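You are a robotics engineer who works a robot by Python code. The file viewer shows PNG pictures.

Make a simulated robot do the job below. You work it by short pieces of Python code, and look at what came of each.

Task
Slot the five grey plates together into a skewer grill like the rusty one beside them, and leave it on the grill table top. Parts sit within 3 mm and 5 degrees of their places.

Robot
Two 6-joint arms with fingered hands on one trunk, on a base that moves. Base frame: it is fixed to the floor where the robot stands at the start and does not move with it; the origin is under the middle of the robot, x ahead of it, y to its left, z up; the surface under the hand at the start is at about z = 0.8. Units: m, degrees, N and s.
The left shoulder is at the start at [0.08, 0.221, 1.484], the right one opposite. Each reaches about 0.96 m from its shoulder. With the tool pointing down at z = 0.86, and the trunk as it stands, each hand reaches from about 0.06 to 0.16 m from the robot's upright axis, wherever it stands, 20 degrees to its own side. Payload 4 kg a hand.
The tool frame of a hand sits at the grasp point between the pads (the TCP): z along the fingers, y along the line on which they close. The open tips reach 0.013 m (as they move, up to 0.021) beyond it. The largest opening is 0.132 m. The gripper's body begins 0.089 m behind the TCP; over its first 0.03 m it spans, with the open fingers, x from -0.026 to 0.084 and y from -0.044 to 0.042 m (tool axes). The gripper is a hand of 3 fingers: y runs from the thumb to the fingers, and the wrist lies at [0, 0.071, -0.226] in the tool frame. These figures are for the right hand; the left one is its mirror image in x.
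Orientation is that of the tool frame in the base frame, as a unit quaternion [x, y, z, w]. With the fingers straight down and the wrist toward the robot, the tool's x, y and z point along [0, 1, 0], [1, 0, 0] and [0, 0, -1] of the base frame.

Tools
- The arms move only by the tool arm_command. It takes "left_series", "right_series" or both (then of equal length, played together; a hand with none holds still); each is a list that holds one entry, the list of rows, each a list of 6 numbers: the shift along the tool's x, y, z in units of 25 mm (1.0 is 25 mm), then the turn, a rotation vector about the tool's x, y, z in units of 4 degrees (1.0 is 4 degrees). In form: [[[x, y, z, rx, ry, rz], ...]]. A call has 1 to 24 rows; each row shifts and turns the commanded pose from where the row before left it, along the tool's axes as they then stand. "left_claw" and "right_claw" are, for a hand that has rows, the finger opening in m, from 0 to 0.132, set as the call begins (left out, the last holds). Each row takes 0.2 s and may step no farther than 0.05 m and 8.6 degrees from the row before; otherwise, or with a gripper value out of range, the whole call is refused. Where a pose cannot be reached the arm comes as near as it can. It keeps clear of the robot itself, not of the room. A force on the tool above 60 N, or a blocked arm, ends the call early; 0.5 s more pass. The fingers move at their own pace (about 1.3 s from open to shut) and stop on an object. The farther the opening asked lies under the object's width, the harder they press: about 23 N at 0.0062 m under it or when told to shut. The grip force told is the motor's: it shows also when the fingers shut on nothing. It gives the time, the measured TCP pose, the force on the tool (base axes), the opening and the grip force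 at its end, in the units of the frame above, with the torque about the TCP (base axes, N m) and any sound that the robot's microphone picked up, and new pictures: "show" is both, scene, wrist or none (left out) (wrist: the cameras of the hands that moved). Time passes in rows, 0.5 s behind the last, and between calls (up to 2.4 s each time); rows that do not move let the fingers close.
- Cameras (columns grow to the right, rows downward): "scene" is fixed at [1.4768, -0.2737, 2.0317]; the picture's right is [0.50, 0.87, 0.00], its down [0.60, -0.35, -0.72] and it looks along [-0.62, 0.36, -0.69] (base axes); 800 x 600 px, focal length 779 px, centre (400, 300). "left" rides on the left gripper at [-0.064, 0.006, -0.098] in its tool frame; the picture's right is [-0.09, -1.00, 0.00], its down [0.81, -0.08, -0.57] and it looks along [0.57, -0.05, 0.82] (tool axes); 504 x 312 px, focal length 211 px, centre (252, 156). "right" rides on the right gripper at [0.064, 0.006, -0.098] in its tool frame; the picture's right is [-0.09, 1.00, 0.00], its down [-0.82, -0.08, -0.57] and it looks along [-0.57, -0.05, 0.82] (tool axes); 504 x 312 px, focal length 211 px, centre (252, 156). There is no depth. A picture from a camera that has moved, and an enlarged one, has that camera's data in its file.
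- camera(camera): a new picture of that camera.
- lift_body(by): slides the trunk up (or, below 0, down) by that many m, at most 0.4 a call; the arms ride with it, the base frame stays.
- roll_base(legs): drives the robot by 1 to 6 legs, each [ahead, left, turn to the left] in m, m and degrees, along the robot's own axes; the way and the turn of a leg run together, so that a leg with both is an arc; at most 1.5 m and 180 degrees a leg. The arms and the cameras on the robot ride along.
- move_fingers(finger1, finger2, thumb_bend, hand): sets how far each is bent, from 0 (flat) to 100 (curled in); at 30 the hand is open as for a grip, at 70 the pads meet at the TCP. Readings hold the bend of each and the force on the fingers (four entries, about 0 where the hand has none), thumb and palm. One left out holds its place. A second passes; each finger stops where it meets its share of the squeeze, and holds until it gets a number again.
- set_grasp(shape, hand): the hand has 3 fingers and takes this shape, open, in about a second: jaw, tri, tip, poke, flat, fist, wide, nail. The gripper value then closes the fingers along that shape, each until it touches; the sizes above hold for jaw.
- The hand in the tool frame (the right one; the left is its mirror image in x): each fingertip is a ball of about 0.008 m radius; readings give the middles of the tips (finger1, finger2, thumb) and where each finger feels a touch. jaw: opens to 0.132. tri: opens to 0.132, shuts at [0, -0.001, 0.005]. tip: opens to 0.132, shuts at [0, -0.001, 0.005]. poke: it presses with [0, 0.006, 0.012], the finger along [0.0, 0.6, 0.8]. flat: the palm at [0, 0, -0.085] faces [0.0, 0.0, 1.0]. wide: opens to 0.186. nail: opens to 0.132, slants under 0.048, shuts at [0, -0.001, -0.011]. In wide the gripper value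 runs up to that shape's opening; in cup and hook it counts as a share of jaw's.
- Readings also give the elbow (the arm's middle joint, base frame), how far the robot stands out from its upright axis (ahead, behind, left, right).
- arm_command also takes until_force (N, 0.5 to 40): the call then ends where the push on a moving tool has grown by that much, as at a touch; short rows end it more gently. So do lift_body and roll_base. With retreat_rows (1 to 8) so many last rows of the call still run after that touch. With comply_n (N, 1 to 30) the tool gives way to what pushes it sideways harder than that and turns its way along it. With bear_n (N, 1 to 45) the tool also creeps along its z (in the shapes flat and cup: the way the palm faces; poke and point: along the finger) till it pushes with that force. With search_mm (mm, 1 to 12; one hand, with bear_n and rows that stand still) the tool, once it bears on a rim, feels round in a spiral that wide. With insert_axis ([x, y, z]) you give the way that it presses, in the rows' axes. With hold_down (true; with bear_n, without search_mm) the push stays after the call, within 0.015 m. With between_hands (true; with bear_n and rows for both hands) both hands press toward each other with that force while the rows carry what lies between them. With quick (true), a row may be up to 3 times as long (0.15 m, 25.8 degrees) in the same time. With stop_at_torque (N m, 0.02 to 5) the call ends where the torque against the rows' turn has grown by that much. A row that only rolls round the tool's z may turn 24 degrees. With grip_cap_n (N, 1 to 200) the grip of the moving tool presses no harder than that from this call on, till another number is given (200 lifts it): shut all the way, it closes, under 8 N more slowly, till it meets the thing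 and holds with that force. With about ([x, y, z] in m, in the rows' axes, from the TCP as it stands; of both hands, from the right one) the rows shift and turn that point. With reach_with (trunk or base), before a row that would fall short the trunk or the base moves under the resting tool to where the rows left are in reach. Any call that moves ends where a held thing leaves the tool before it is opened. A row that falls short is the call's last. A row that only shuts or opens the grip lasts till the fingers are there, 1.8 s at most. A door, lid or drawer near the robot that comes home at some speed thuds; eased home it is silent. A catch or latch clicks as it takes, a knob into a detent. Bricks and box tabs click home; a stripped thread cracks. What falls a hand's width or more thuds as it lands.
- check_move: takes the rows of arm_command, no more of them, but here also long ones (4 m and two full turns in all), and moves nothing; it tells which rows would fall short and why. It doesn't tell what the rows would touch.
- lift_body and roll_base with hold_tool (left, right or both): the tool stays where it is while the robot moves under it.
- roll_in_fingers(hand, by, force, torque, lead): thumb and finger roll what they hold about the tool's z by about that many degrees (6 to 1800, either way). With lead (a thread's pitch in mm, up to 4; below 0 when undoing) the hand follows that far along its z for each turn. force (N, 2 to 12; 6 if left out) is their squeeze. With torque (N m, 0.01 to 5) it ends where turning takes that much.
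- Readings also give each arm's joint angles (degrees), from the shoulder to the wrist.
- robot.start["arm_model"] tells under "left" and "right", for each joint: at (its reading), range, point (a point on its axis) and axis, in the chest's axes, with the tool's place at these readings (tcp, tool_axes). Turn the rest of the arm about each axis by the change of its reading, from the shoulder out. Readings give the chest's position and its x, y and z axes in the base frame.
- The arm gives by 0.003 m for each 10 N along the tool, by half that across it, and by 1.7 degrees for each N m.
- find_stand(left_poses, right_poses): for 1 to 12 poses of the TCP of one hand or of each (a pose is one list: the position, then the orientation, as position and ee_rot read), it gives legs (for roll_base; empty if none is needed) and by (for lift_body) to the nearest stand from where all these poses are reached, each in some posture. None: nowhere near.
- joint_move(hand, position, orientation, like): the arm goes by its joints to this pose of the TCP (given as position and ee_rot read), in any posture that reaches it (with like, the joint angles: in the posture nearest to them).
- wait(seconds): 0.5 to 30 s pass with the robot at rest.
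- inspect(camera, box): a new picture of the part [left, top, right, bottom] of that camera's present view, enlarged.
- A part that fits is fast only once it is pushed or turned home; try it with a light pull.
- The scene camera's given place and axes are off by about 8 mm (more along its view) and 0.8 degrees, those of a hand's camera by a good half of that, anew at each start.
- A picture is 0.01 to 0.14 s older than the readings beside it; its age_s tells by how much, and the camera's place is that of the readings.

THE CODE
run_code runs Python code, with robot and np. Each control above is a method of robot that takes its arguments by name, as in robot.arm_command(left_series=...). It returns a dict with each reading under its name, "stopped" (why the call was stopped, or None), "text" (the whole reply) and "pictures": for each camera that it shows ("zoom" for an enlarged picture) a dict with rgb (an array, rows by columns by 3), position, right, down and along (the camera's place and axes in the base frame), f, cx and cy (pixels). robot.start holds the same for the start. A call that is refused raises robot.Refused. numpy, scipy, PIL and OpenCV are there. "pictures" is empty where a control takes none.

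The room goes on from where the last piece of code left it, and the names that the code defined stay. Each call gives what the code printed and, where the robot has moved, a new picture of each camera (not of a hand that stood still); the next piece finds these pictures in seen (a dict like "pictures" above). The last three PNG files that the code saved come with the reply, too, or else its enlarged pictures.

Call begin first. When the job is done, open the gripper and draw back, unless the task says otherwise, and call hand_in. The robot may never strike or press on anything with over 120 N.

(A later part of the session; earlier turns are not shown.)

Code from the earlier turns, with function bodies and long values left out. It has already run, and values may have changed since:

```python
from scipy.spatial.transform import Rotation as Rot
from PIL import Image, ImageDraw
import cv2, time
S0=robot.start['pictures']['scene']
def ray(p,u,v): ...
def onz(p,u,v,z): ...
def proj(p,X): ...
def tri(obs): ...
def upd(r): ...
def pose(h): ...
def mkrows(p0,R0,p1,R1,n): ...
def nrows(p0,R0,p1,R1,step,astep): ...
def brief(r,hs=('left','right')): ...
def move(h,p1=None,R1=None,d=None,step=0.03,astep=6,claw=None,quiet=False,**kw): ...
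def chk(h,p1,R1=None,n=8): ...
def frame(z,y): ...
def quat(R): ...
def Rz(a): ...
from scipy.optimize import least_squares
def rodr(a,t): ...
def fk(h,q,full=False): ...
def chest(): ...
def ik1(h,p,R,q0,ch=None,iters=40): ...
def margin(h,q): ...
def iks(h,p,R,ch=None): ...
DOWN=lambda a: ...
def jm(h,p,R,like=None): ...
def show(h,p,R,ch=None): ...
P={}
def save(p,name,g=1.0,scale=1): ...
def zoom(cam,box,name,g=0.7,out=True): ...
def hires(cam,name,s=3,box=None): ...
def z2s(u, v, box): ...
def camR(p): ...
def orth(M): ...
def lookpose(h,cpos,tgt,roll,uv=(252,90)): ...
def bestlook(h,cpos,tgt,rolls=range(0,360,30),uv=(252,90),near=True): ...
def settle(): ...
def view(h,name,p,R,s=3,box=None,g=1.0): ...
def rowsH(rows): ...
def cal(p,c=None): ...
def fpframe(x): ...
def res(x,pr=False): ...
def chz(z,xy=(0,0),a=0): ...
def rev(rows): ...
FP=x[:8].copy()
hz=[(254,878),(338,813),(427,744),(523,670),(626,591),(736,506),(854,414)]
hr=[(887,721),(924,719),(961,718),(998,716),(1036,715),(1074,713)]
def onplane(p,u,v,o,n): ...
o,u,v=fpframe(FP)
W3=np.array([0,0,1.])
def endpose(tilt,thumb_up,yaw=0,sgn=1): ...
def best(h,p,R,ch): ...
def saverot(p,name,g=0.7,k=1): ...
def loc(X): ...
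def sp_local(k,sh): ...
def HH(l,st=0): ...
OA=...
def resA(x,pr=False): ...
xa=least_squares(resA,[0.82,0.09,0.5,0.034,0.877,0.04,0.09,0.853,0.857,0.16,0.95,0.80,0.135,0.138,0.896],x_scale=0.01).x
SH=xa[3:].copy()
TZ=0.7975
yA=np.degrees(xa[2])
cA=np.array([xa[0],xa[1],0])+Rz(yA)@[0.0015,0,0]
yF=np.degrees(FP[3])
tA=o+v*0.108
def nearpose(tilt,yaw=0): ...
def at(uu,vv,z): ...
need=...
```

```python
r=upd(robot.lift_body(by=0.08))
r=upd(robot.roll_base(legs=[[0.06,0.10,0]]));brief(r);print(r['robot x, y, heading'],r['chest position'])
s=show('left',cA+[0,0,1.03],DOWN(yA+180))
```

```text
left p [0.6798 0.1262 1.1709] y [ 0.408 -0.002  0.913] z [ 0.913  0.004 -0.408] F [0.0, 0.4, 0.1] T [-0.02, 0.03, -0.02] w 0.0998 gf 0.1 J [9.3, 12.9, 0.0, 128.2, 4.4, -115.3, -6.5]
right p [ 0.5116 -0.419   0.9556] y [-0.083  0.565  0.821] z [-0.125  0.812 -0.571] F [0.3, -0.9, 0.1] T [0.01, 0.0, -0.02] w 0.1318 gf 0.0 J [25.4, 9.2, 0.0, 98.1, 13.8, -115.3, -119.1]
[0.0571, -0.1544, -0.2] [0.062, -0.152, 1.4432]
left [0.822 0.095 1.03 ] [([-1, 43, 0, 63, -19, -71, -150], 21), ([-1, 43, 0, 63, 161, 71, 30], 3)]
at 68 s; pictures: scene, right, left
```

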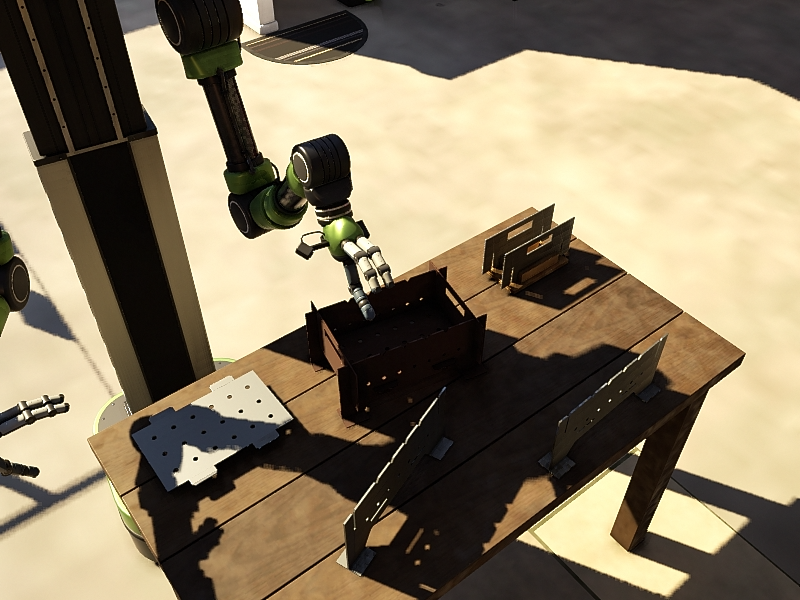

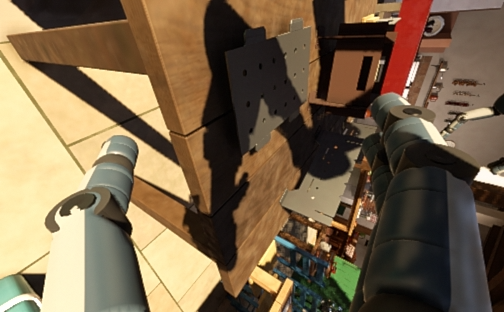

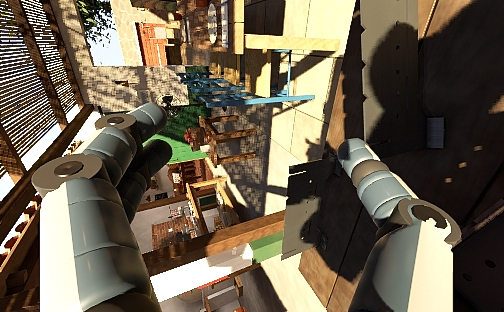

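```python
TH=0.003
def T4(c,yaw,R=None):
    M=np.eye(4);M[:3,:3]=(Rz(yaw) if R is None else R);M[:3,3]=c;return M
def circ(c,a,b,r,n=16): return [np.array(c)+r*(np.cos(t)*np.array(a)+np.sin(t)*np.array(b)) for t in np.linspace(0,2*np.pi,n+1)]
# side plate: local x normal, y length, z up from table
def side_model(faces=(-1,1)):
    L=0.1604;H=0.150;pl=[]
    for f in faces:
        X=f*TH/2
        half=[(0,H),(0.1305,H),(0.1336,H-.004),(0.1336,0.098),(0.1372,0.098),(0.1372,H-.004),(0.1403,H),(L,H),(L,0.003),(0.111,0.003),(0.092,0.030),(0,0.030)]
        for sg in(1,-1):
            pl.append([(X,sg*a,b) for a,b in half])
            pl.append([(X,sg*a,b) for a,b in [(0.0397,0.055),(0.0908,0.055),(0.0908,0.0587),(0.0397,0.0587),(0.0397,0.055)]])
            pl.append([(X,sg*L,0.003),(f*0.025,sg*L,0.003),(f*0.025,sg*0.111,0.003),(X,sg*0.111,0.003)])
        for i in range(7): pl.append(circ((X,(i-3)*0.0335,0.0782),(0,1,0),(0,0,1),0.004))
    return [np.array(p,float) for p in pl]
# floor plate: local x = v, y = u, z=0 top face
def floor_model(z=0):
    pl=[];L=0.1302;Wd=0.077
    for sv in(1,-1):
        half=[(Wd,0),(Wd,0.0403),(0.089,0.0403),(0.094,0.0433),(0.094,0.087),(0.089,0.090),(Wd,0.090),(Wd,L),(0,L)]
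        for su in (1,-1): pl.append([(sv*a,su*b,z) for a,b in half])
    for i in range(6):
        for j in range(3): pl.append(circ(((j-1)*0.0448,(i-2.5)*0.0399,z),(1,0,0),(0,1,0),0.005))
    return [np.array(p,float) for p in pl]
def overlay(n,items,name=None,g=0.7,crop=None,scale=1):
    p=cal(n);im=np.ascontiguousarray((255*(p['rgb']/255.)**g).astype(np.uint8))
    if scale!=1: im=cv2.resize(im,None,fx=scale,fy=scale,interpolation=cv2.INTER_CUBIC)
    cols=[(255,0,0),(0,255,0),(0,160,255),(255,0,255),(255,255,0)]
    for k,(pls,M) in enumerate(items):
        for pl in pls:
            X=pl@M[:3,:3].T+M[:3,3]
            if ((X-p['position'])@p['along']).min()<0.01: continue
            uv=proj(p,X)*scale-0.5
            if np.abs(uv).max()<20000: cv2.polylines(im,[np.round(uv*16).astype(np.int32)],False,cols[k%5],1,cv2.LINE_AA,4)
    if crop is not None: im=im[crop[1]*scale:crop[3]*scale,crop[0]*scale:crop[2]*scale]
    Image.fromarray(im).save((name or (n if isinstance(n,str) else 'ov'))+'_ov.png')
MF=T4(o,yF);MA=T4([cA[0],cA[1],TZ],yA)
s=show('left',cA+[0,0,1.08],DOWN(yA+180))
jm('left',cA+[0,0,1.08],DOWN(yA+180),s[0])
move('left',cA+[0,0,0.99],DOWN(yA+180),claw=0.07);settle();settle()
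hires('left','g1',2);overlay('g1',[(side_model(),MA),(floor_model(),MF)])
hires('right','g2',3,[168,0,504,312]);overlay('g2',[(side_model(),MA),(floor_model(),MF)])
```

```text
left [0.822 0.095 1.08 ] [([-1, 45, 0, 68, -19, -77, -152], 19), ([-1, 45, 0, 68, 161, 77, 28], 2)]
left p [0.8217 0.0946 1.0794] y [-0.876 -0.482  0.003] z [-0.002 -0.003 -1.   ] F [0.3, -0.2, 0.0] T [0.01, 0.01, -0.01] w 0.0998 gf 0.1 J [-0.6, 44.4, 0.0, 69.9, -18.7, -78.7, -152.7]
left p [0.8228 0.095  0.9906] y [-0.88  -0.476 -0.004] z [ 0.001  0.006 -1.   ] F [0.1, -1.4, 0.0] T [-0.02, 0.0, -0.01] w 0.0654 gf 0.1 J [-0.6, 40.8, 0.0, 61.2, -20.1, -66.9, -148.9]
   left joints allow a turn about the tool's z of: [20.0, -60.0]
at 74 s; pictures: scene, left, g1_ov.png, g2_ov.png
```

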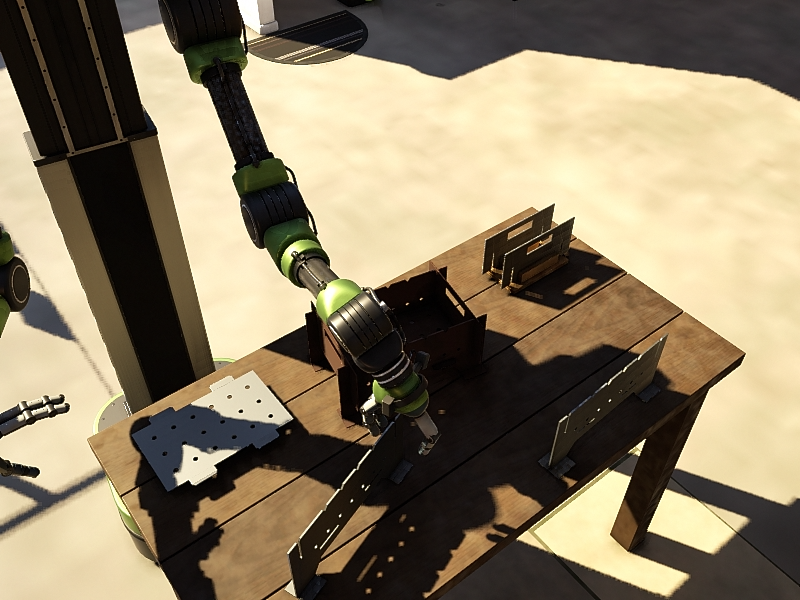

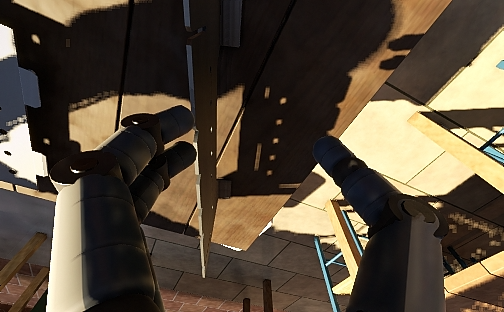

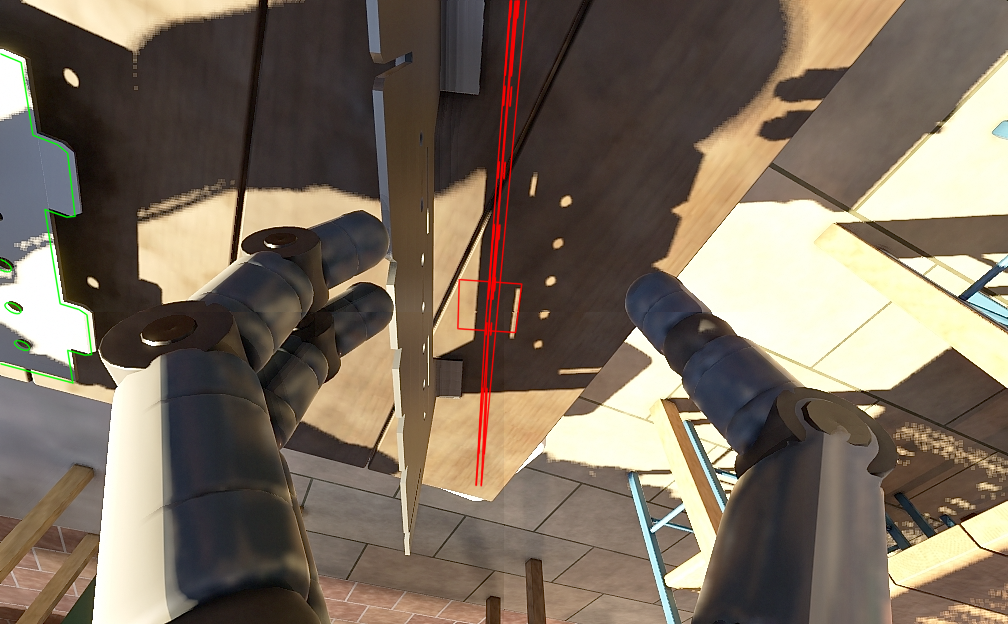

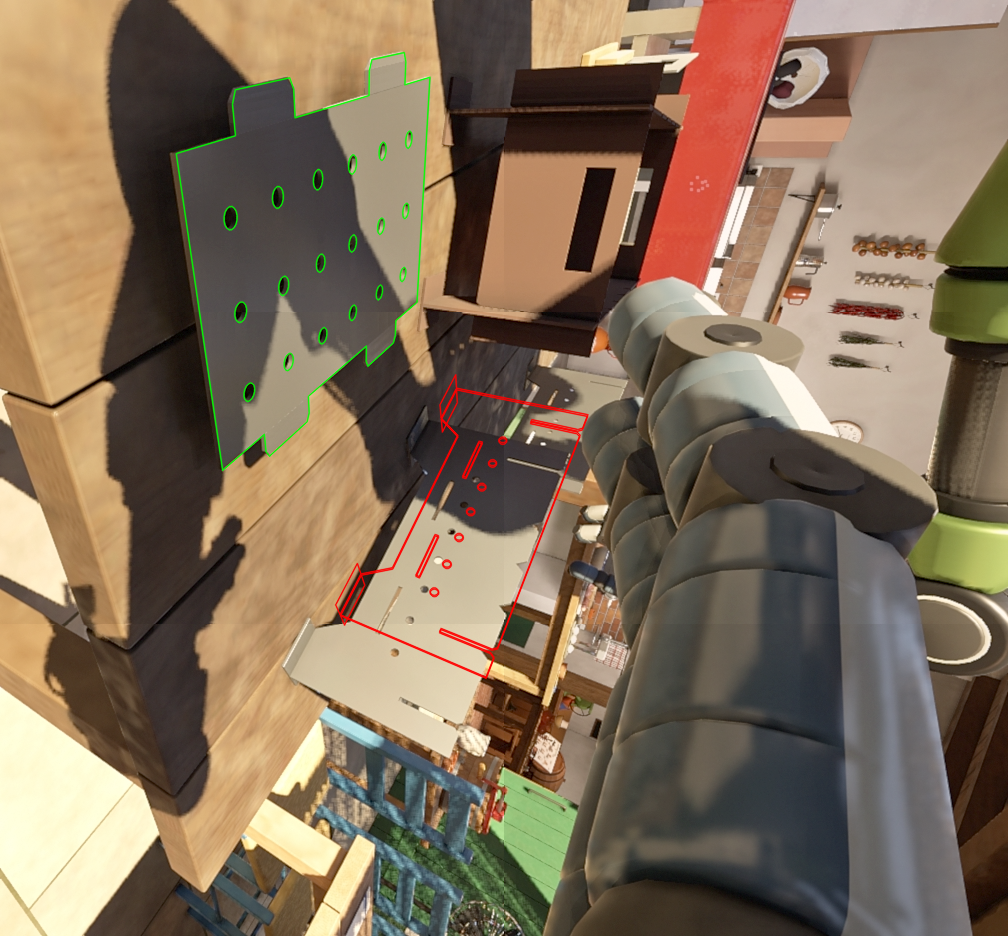

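```python
c,C=chest()
qa=np.array([9.3,12.9,0,128.2,4.4,-115.3,-6.5]);qb=np.array([-0.6,44.4,0,69.9,-18.7,-78.7,-152.7])
for t in np.linspace(0,1,8):
    Pp,Q=fk('left',qa+(qb-qa)*t);print(round(t,2),(c+C@Pp).round(3),(C@Q)[:,2].round(2))
now=robot.camera(camera='scene')['pictures']['scene']
a=cv2.cvtColor(S0['rgb'],cv2.COLOR_RGB2GRAY);b=cv2.cvtColor(now['rgb'],cv2.COLOR_RGB2GRAY)
im=np.dstack([a,b,b]);im=(255*(im/255.)**0.6).astype(np.uint8)[180:600,100:750]
Image.fromarray(cv2.resize(im,None,fx=2,fy=2)).save('diff.png')
zoom('scene',[270,400,450,600],'Anow',0.6)
```

```text
0.0 [0.676 0.126 1.172] [ 0.91  0.   -0.41]
0.14 [0.719 0.101 1.165] [ 0.89 -0.19 -0.42]
0.29 [0.75  0.077 1.152] [ 0.8  -0.36 -0.48]
0.43 [0.772 0.059 1.134] [ 0.66 -0.47 -0.59]
0.57 [0.786 0.051 1.114] [ 0.48 -0.49 -0.73]
0.71 [0.796 0.055 1.096] [ 0.3  -0.41 -0.86]
0.86 [0.805 0.07  1.084] [ 0.13 -0.24 -0.96]
1.0 [0.818 0.094 1.082] [ 0. -0. -1.]
at 74 s; pictures: diff.png, Anow.png
```

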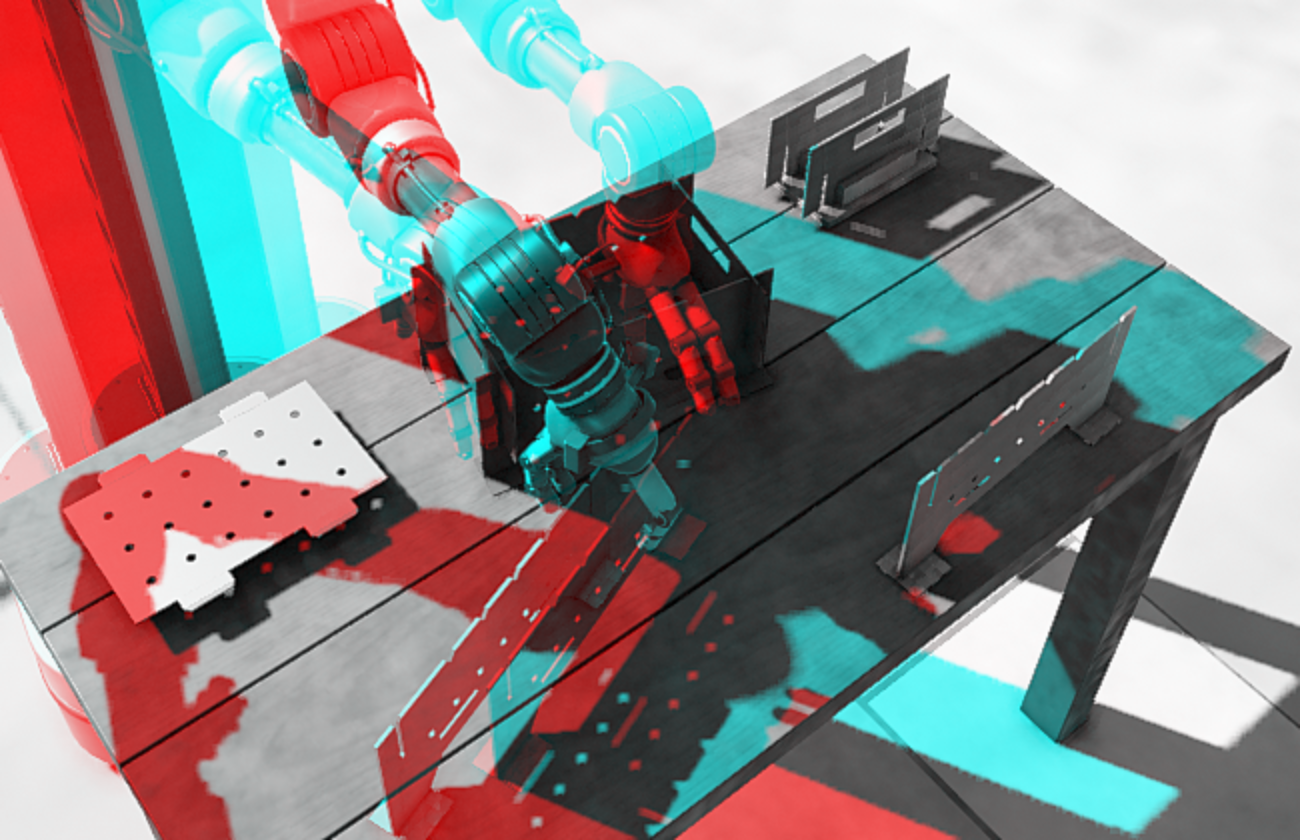

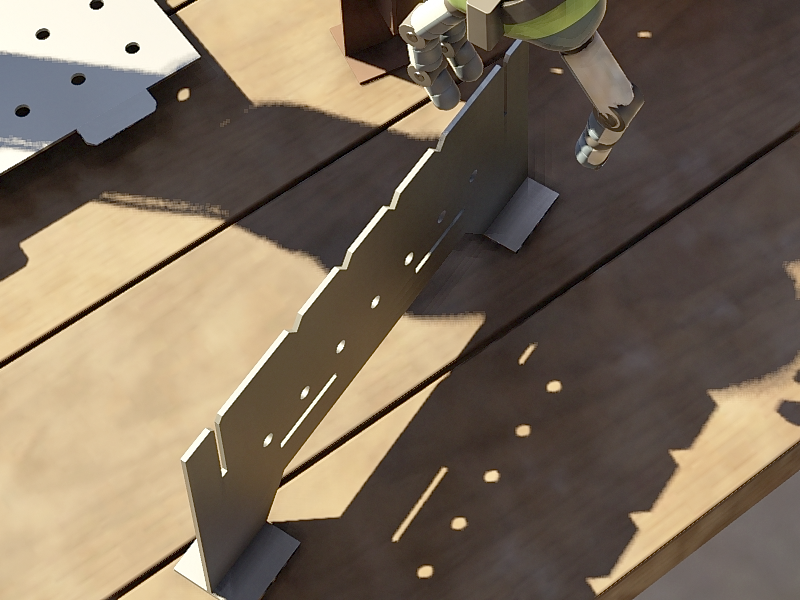

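```python
def spt(k,face):
    s,z=sp_local(k,SH);return np.array([face*TH/2,s,z-TZ])
def fitpose(obs,M0,dof=(0,1,5),pr=True):
    # obs: list of (picture name, local point, uv); dof indexes: x,y,z, rx,ry,rz in the part's own axes
    cs={n:cal(n) for n in set(o_[0] for o_ in obs)}
    def mk(x):
        t=np.zeros(6);t[list(dof)]=x;D=np.eye(4);D[:3,:3]=Rot.from_rotvec(t[3:]).as_matrix();D[:3,3]=t[:3];return M0@D
    def rs(x):
        M=mk(x);return np.concatenate([proj(cs[n],M[:3,:3]@np.array(X)+M[:3,3])-uv for n,X,uv in obs])
    s=least_squares(rs,np.zeros(len(dof)),x_scale=0.01);M=mk(s.x);e=s.fun.reshape(-1,2)
    if pr:
        for n in cs:
            ee=e[[o_[0]==n for o_ in obs]];print(n,ee.mean(0).round(1),ee.std(0).round(1))
        print('pos',M[:3,3],'zyx',Rot.from_matrix(M[:3,:3]).as_euler('ZYX',degrees=True).round(2))
    return M
def sobs(n,d,face): return [(n,spt(k,face),uv) for k,uv in d.items()]
P['Anow']['cam']='scene'
o1=sobs('g2',HH([(395,652),(410,620),(424,589),(438,560),(451,531),(463,505),(475,480)]),-1)
o2=sobs('Anow',HH([(268,440),(305,392),(340,346),(375,302),(409,259),(441,217),(474,176)]),1)
fitpose(o1,MA);fitpose(o2,MA);MA=fitpose(o1+o2,MA)
overlay('g1',[(side_model(),MA),(floor_model(),MF)])
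```

```text
g2 [0. 0.] [0.3 0.4]
pos [0.8281 0.0021 0.7975] zyx [27.45  0.    0.  ]
Anow [ 0.  -0.1] [0.8 1.2]
pos [ 0.8242 -0.0042  0.7975] zyx [27.77  0.    0.  ]
g2 [-1.8 -0.2] [0.6 0.8]
Anow [ 0.3 -0.3] [0.9 1.1]
pos [ 0.8242 -0.0039  0.7975] zyx [27.67  0.    0.  ]
at 74 s; pictures: g1_ov.png
```

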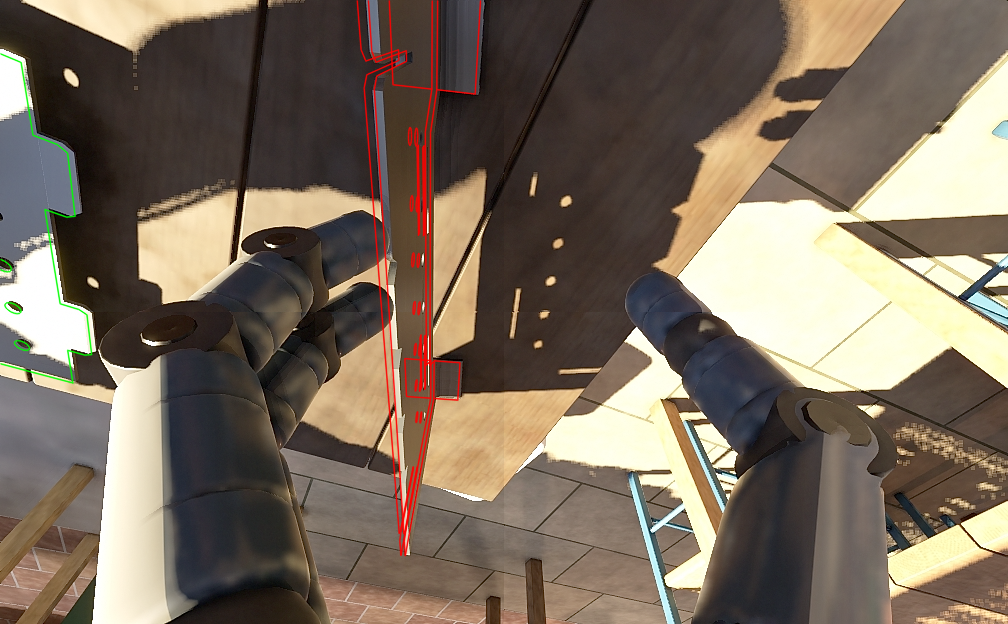

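```python
cA=np.array([0.8262,-0.002,0]);yA=27.2;MA=T4([cA[0],cA[1],TZ],yA)
move('left',cA+[0,0,0.99],DOWN(yA+180));settle()
hires('left','g1',3);overlay('g1',[(side_model(),MA),(floor_model(),MF)])
```

```text
left p [ 0.8255 -0.0013  0.9884] y [-0.888 -0.459 -0.002] z [ 0.003 -0.002 -1.   ] F [0.5, 0.2, 0.6] T [-0.01, 0.02, 0.03] w 0.0695 gf 0.0 J [-9.2, 42.9, 0.0, 57.2, -24.5, -67.7, -140.6]
   left joints allow a turn about the tool's z of: [20.0, -50.0]
at 75 s; pictures: scene, left, g1_ov.png
```

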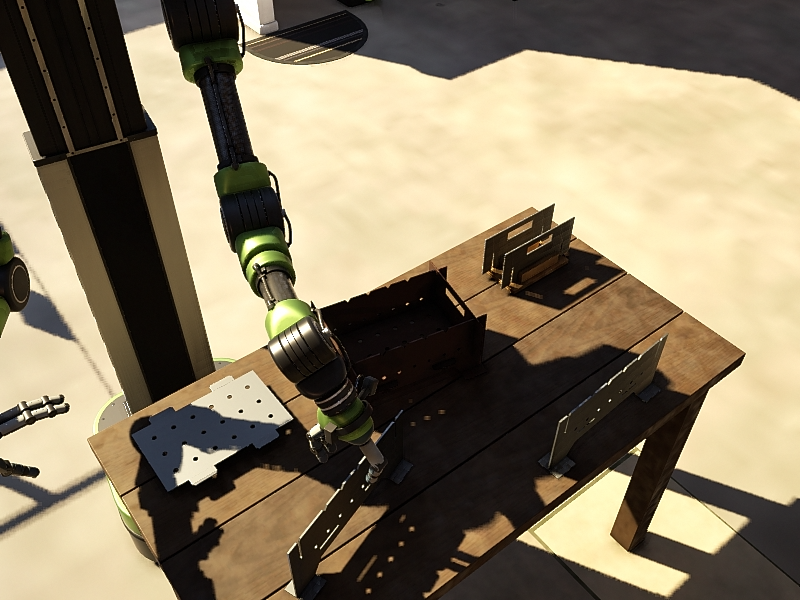

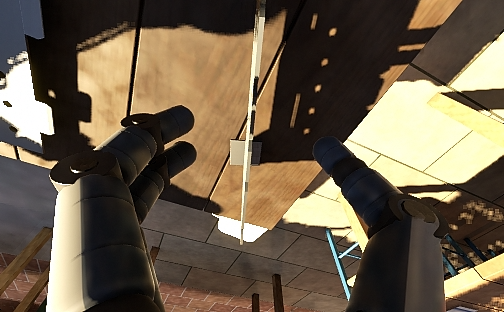

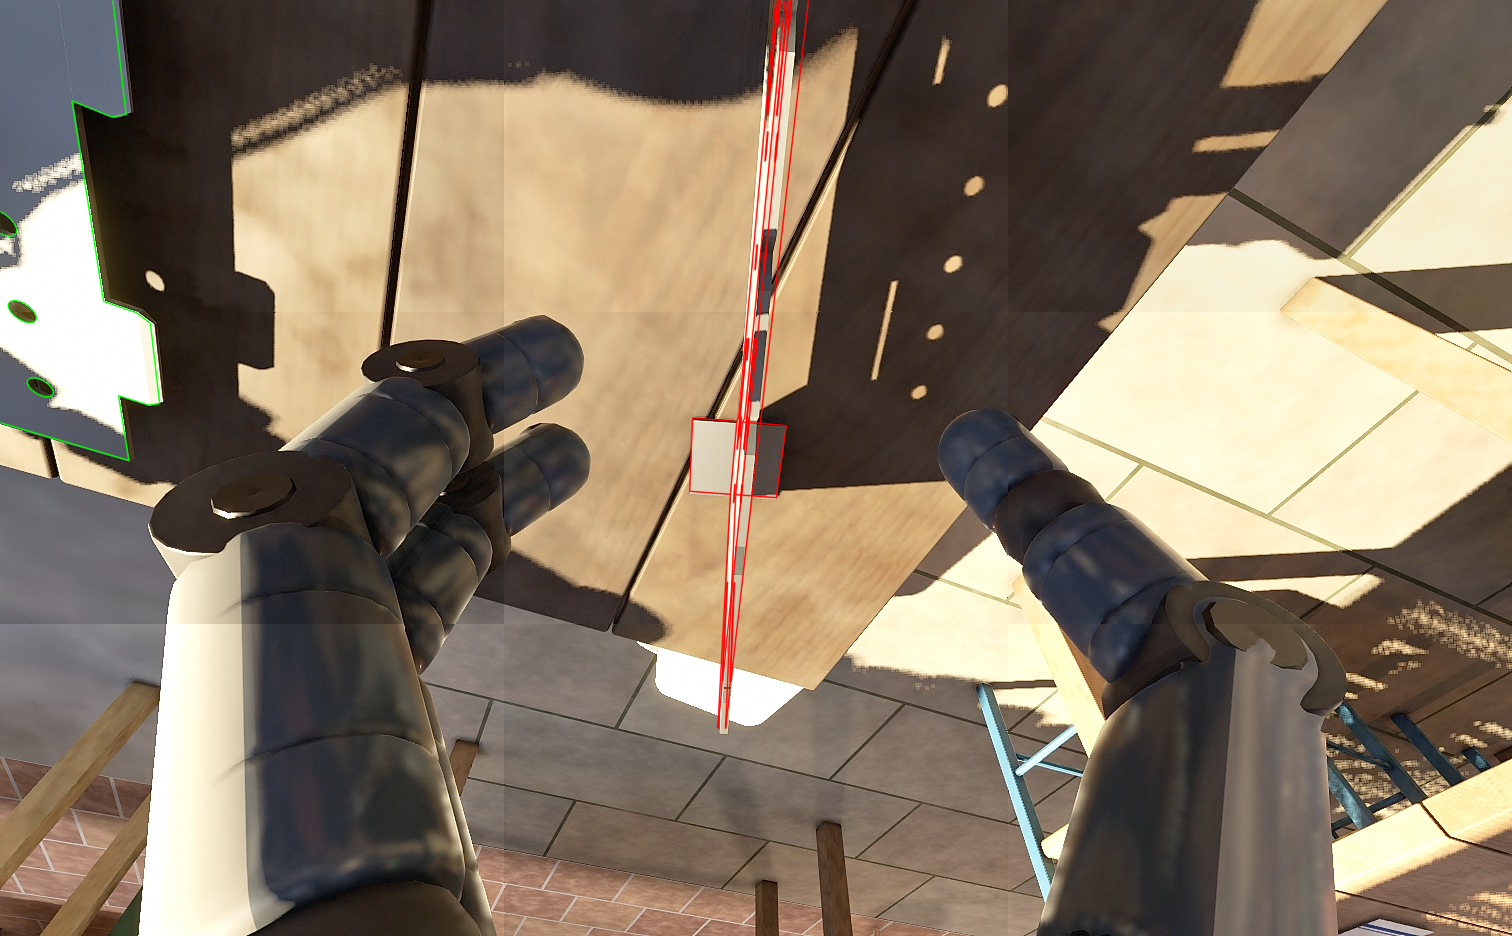

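```python
def grip(h,w,n=1,**kw):
    r=upd(robot.arm_command(**{h+'_series':[[[0]*6]*n],h+'_claw':w},**kw));return r
def fing(r,h): print('  tips',r[h+'_fingertips'],'bend',r[h+'_bend'],'ff',r[h+'_finger forces'],'mean',r.get(h+'_mean force'))
move('left',cA+Rz(yA)@[-0.001,0,0.912],DOWN(yA+180),step=0.02,until_force=8)
r=grip('left',0.02);r=grip('left',0.0);r=settle();brief(r,['left']);fing(r,'left')
r=move('left',d=[0,0,0.012],step=0.004);r=upd(robot.wait(seconds=1));brief(r,['left']);fing(r,'left')
```

```text
left p [ 0.8227 -0.0026  0.9143] y [-0.888 -0.459 -0.001] z [ 0.002 -0.001 -1.   ] F [-0.4, -0.1, -0.5] T [0.0, -0.04, -0.01] w 0.0695 gf 0.0 J [-9.4, 43.6, 0.0, 43.5, -27.5, -56.3, -134.1]
   left joints allow a turn about the tool's z of: [20.0, -20.0]
left p [ 0.8239 -0.0017  0.9134] y [-0.888 -0.459 -0.001] z [ 0.002 -0.001 -1.   ] F [1.5, -0.2, 0.0] T [0.02, 0.05, 0.0] w 0.0004 gf 23.1 J [-9.4, 43.8, 0.0, 43.1, -27.6, -56.0, -134.0]
  tips [[-0.0117, 0.0074, 0.0053], [0.0118, 0.0066, 0.0042], [-0.0005, -0.0074, 0.0025]] bend [71.0, 71.0, 71.0] ff [10.8, 10.1, 0.0, 0.1, 22.1, 0.0] mean [1.56, 0.49, -0.01]
left p [ 0.8262 -0.002   0.9242] y [-0.889 -0.458  0.002] z [-0.001 -0.002 -1.   ] F [-0.6, -0.2, -10.7] T [0.0, -0.01, -0.01] w 0.0005 gf 23.2 J [-9.4, 43.5, 0.0, 45.4, -27.0, -57.9, -135.1]
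   left joints allow a turn about the tool's z of: [20.0, -30.0]
left p [ 0.8263 -0.0028  0.9252] y [-0.888 -0.459  0.003] z [-0.003 -0.001 -1.   ] F [-0.9, 0.0, -11.2] T [0.0, 0.02, 0.0] w 0.0005 gf 23.4 J [-9.4, 43.6, 0.0, 45.4, -27.0, -57.9, -135.1]
  tips [[-0.0117, 0.0074, 0.0053], [0.0118, 0.0066, 0.0042], [-0.0005, -0.0074, 0.0025]] bend [71.0, 71.0, 71.0] ff [10.5, 9.9, 0.0, 0.0, 20.0, 0.0] mean [0.03, -0.01, -10.54]
at 85 s; pictures: scene, left
```

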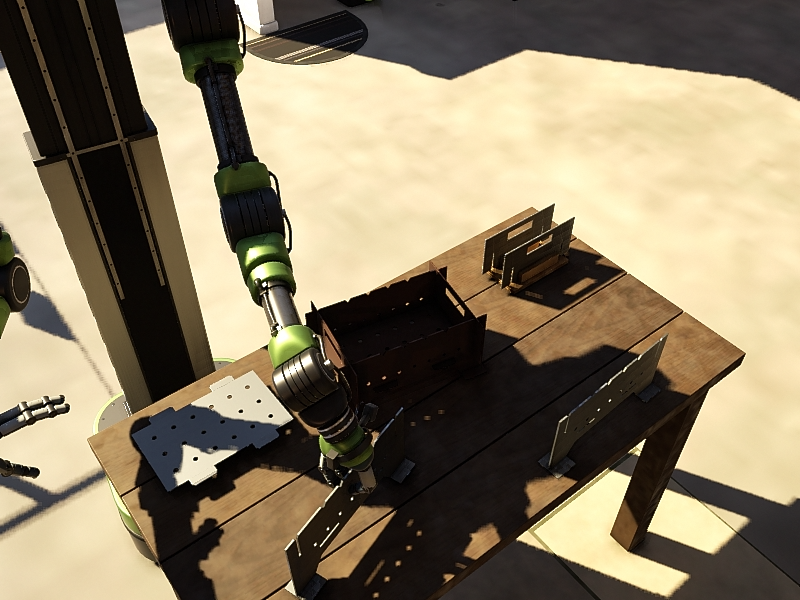

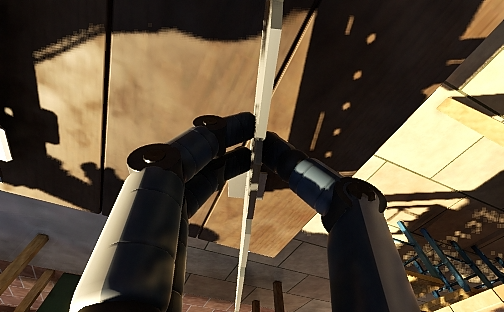

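```python
move('left',d=[0,0,0.012],step=0.006,quiet=True)
move('left',[0.78,-0.10,0.937],DOWN(yF+190),step=0.015,astep=2,quiet=True)
r=move('left',at(0,0.125,0.937),DOWN(yF+180),step=0.015,astep=2);r=upd(robot.wait(seconds=1));fing(r,'left')
pL,RL=pose('left');MA=T4([pL[0],pL[1],TZ+pL[2]-0.9134],yF)
hires('right','g2',3,[168,0,504,312]);overlay('g2',[(side_model(),MA),(floor_model(),MF)])
hires('left','g1',2);overlay('g1',[(side_model(),MA),(floor_model(),MF)])
```

```text
left p [ 0.6509 -0.1308  0.9375] y [-0.99  -0.14  -0.004] z [ 0.004 -0.001 -1.   ] F [-0.3, 0.3, -10.1] T [0.0, 0.0, 0.0] w 0.0004 gf 23.5 J [-25.5, 17.2, 0.0, 90.7, -21.9, -73.6, -146.7]
   left joints allow a turn about the tool's z of: [20.0, -80.0]
  tips [[-0.0117, 0.0074, 0.0053], [0.0127, 0.0071, 0.0044], [-0.0005, -0.0074, 0.0025]] bend [71.0, 71.0, 71.0] ff [10.1, 9.7, 0.0, 0.1, 19.3, 0.0] mean [-0.17, -0.22, -10.34]
at 92 s; pictures: scene, left, g2_ov.png, g1_ov.png
```

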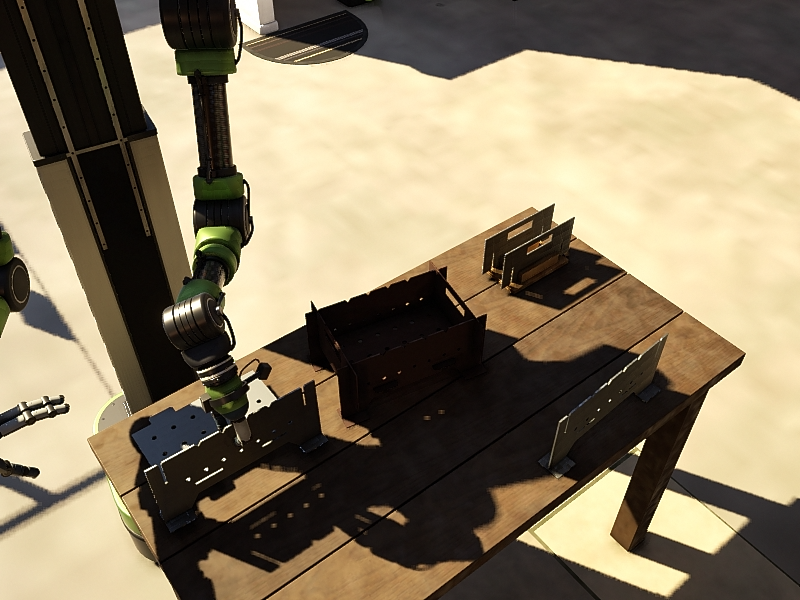

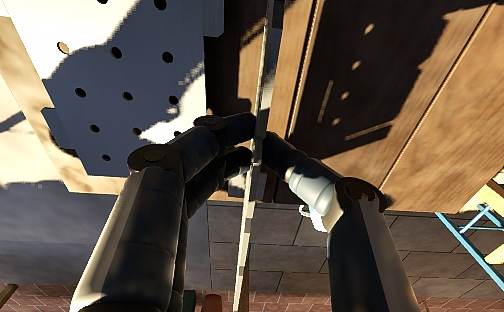

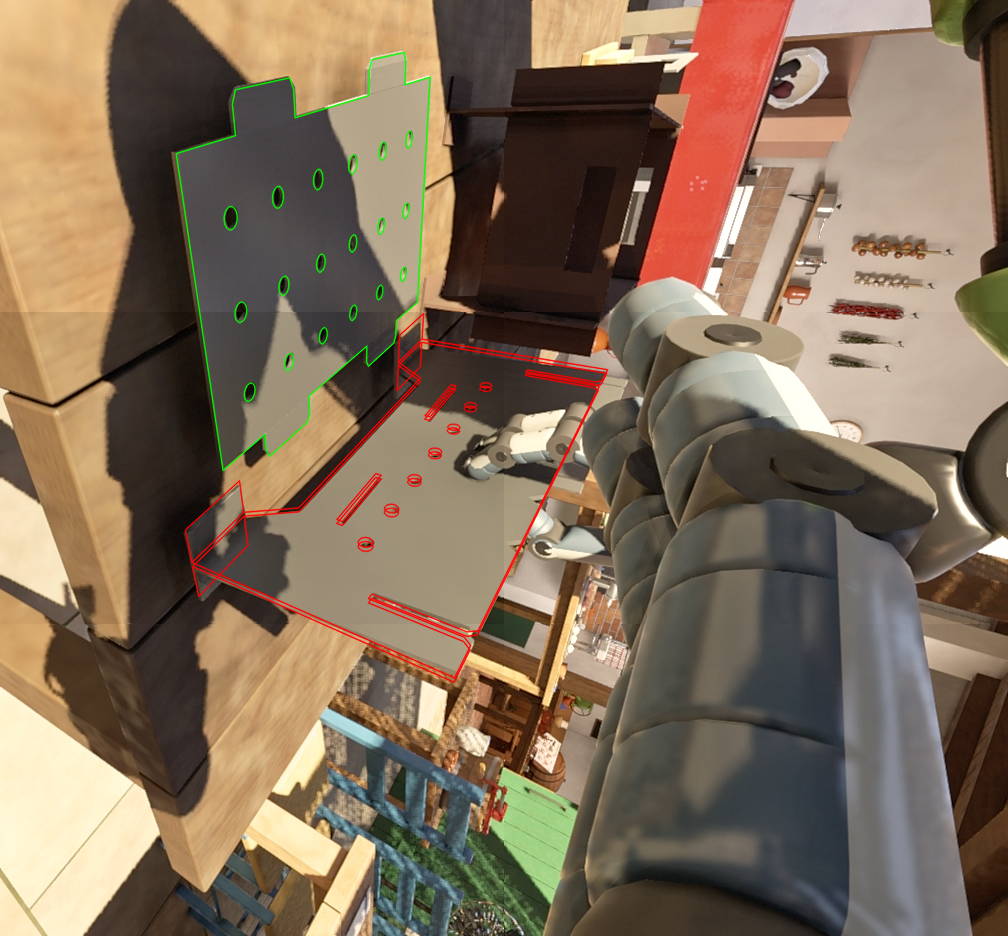

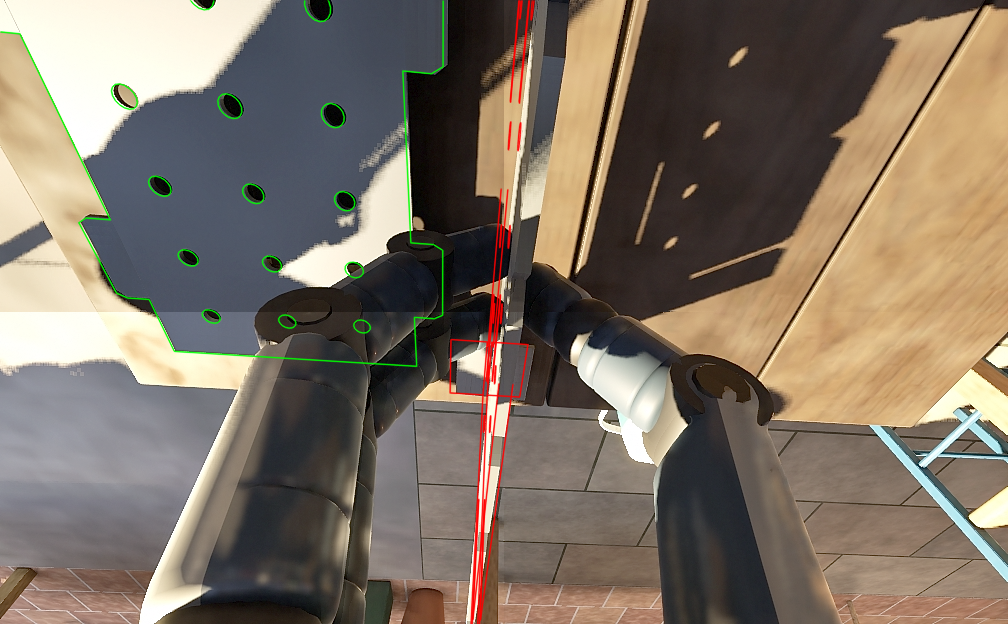

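```python
def Rax(a,deg): return Rot.from_rotvec(np.array(a)/np.linalg.norm(a)*np.radians(deg)).as_matrix()
pL=at(0,0.125,0.937);R0=DOWN(yF+180);ims=[]
for a in (10,20,0):
    r=move('left',pL,Rax(u,-a)@R0,astep=2,quiet=True);r=upd(robot.wait(seconds=1));brief(r,['left'])
    ims.append(robot.inspect(camera='right',box=[220,110,388,250])['pictures']['zoom']['rgb'])
    ims.append(robot.camera(camera='left')['pictures']['left']['rgb'])
Image.fromarray(np.vstack([np.hstack(ims[0::2]),np.hstack(ims[1::2])])).save('tilt.png')
```

```text
left p [ 0.6538 -0.1296  0.9363] y [-0.975 -0.144 -0.171] z [ 0.169  0.022 -0.985] F [0.6, -0.1, -10.2] T [0.0, 0.05, -0.01] w 0.0 gf 23.4 J [-27.9, 12.5, 0.0, 94.3, -29.6, -66.1, -141.7]
left p [ 0.6511 -0.1322  0.9377] y [-0.929 -0.136 -0.343] z [ 0.34   0.05  -0.939] F [-0.4, -0.1, -10.4] T [-0.05, 0.08, -0.02] w 0.0 gf 23.4 J [-31.0, 7.6, 0.0, 97.0, -40.2, -58.4, -133.9]
left p [ 0.6526 -0.1299  0.9365] y [-0.989 -0.145  0.001] z [-0.002  0.004 -1.   ] F [0.2, -0.5, -10.8] T [-0.03, -0.02, 0.0] w 0.0 gf 22.6 J [-25.4, 17.7, 0.0, 89.8, -22.1, -73.8, -146.6]
at 102 s; pictures: scene, tilt.png
```

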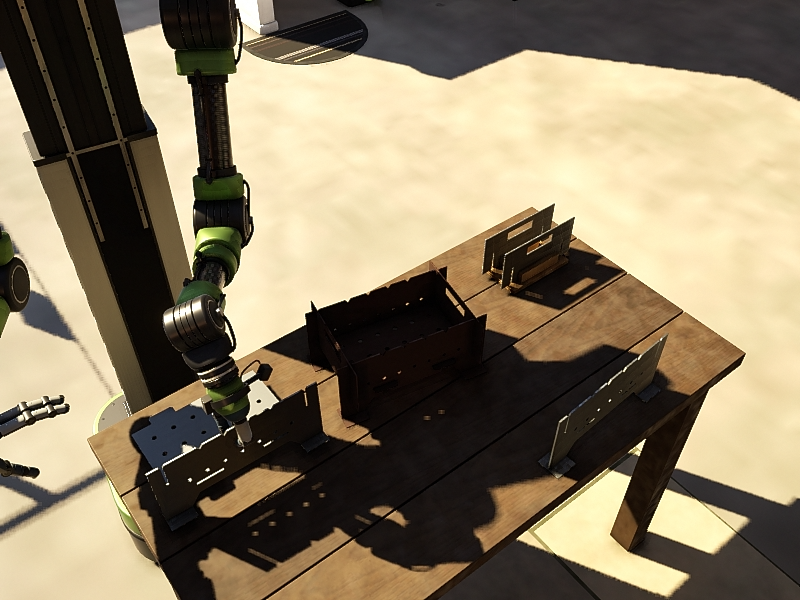

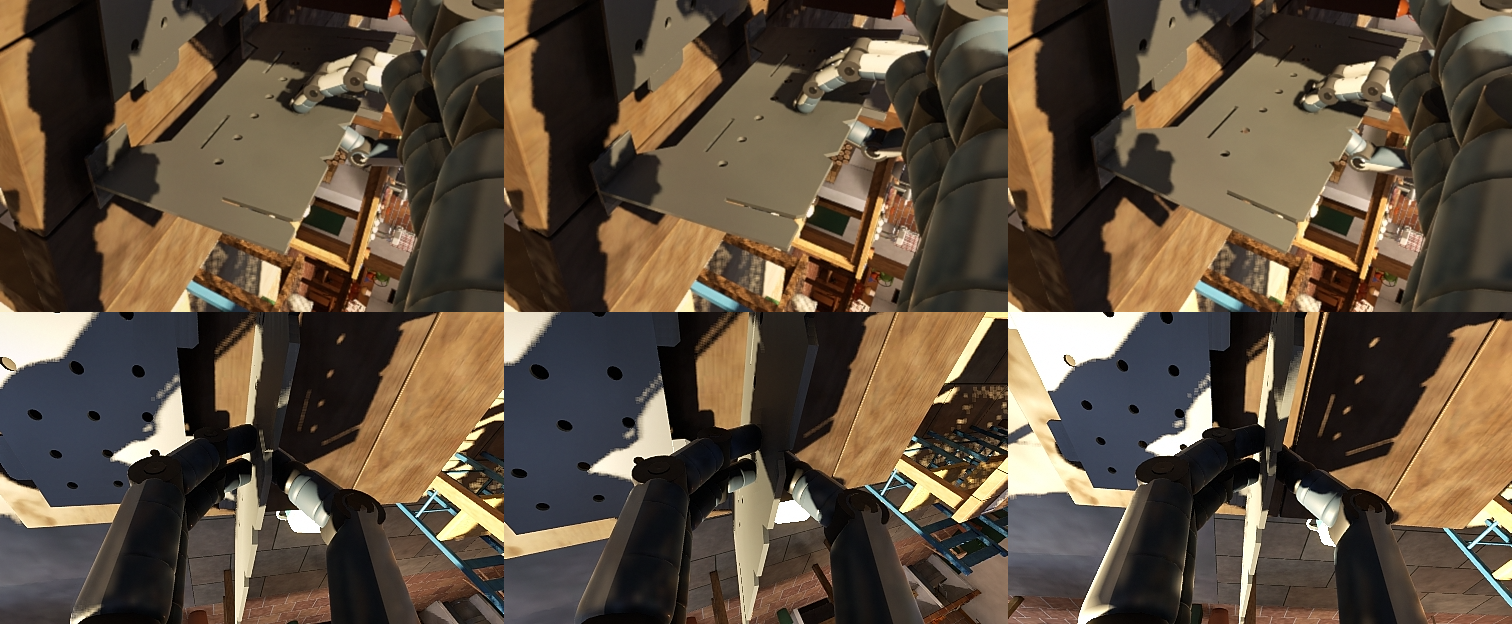

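```python
move('left',at(0,0.108,0.925),R0,step=0.005)
for k in range(12):
    r=move('left',at(0,0.108,0.917-0.001*k),R0,step=0.004,quiet=True);r=upd(robot.wait(seconds=0.5))
    print(r['left_position'],r['left_mean force'])
    if r['left_mean force'][2]>-1.5: break
```

```text
left p [ 0.6369 -0.1363  0.9237] y [-0.99  -0.14   0.002] z [-0.001 -0.004 -1.   ] F [0.4, 0.9, -9.8] T [-0.01, 0.03, 0.04] w 0.0 gf 22.9 J [-26.6, 15.4, 0.0, 90.9, -22.4, -72.7, -145.1]
   left joints allow a turn about the tool's z of: [20.0, -80.0]
[0.6349, -0.1331, 0.9164] [-0.05, -0.19, -10.58]
[0.6351, -0.1334, 0.9164] [0.2, -0.18, -10.57]
[0.6357, -0.1346, 0.9148] [-0.58, 0.13, -8.66]
[0.6354, -0.1344, 0.9147] [0.18, -0.45, -7.42]
[0.6353, -0.134, 0.9167] [0.19, -1.87, -2.62]
[0.6357, -0.1332, 0.9155] [-1.63, -3.27, 5.79]
at 110 s; pictures: scene, left
```

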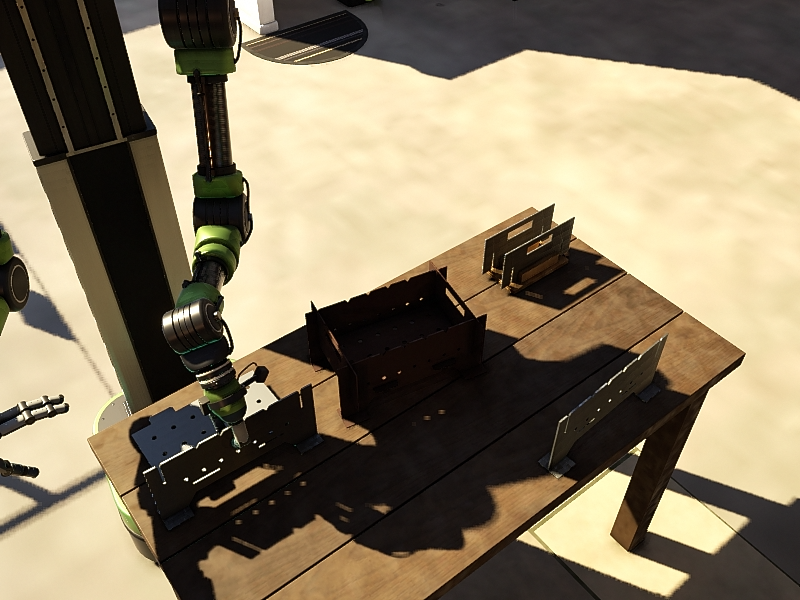

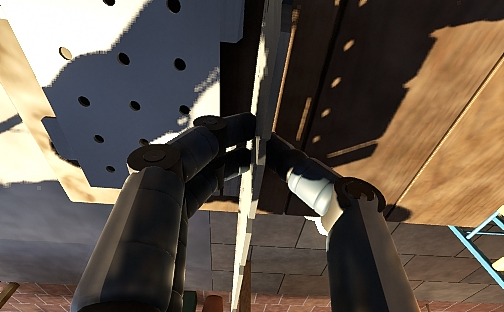

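```python
r=move('left',d=[0,0.0004,0.0012],quiet=True);r=settle();print(r['left_mean force'])
grip('left',0.012);grip('left',0.06);settle()
move('left',d=[0,0,0.09],step=0.02);settle()
MA=T4(at(0,0.108,TZ),yF)
hires('left','g1',3,[0,0,336,312]);overlay('g1',[(side_model(),MA),(floor_model(),MF)])
hires('right','g2',6,[196,52,364,208]);overlay('g2',[(side_model((-1,)),MA),(floor_model(),MF)])
```

```text
[-1.53, -2.22, 3.29]
left p [ 0.632  -0.1313  0.999 ] y [-0.989 -0.145  0.006] z [-0.005 -0.003 -1.   ] F [0.0, 0.5, 0.1] T [-0.01, 0.04, -0.03] w 0.0591 gf 0.2 J [-26.3, 18.0, 0.0, 100.3, -21.3, -84.2, -149.7]
   left joints allow a turn about the tool's z of: [20.0, -60.0]
at 117 s; pictures: scene, left, g1_ov.png, g2_ov.png
```

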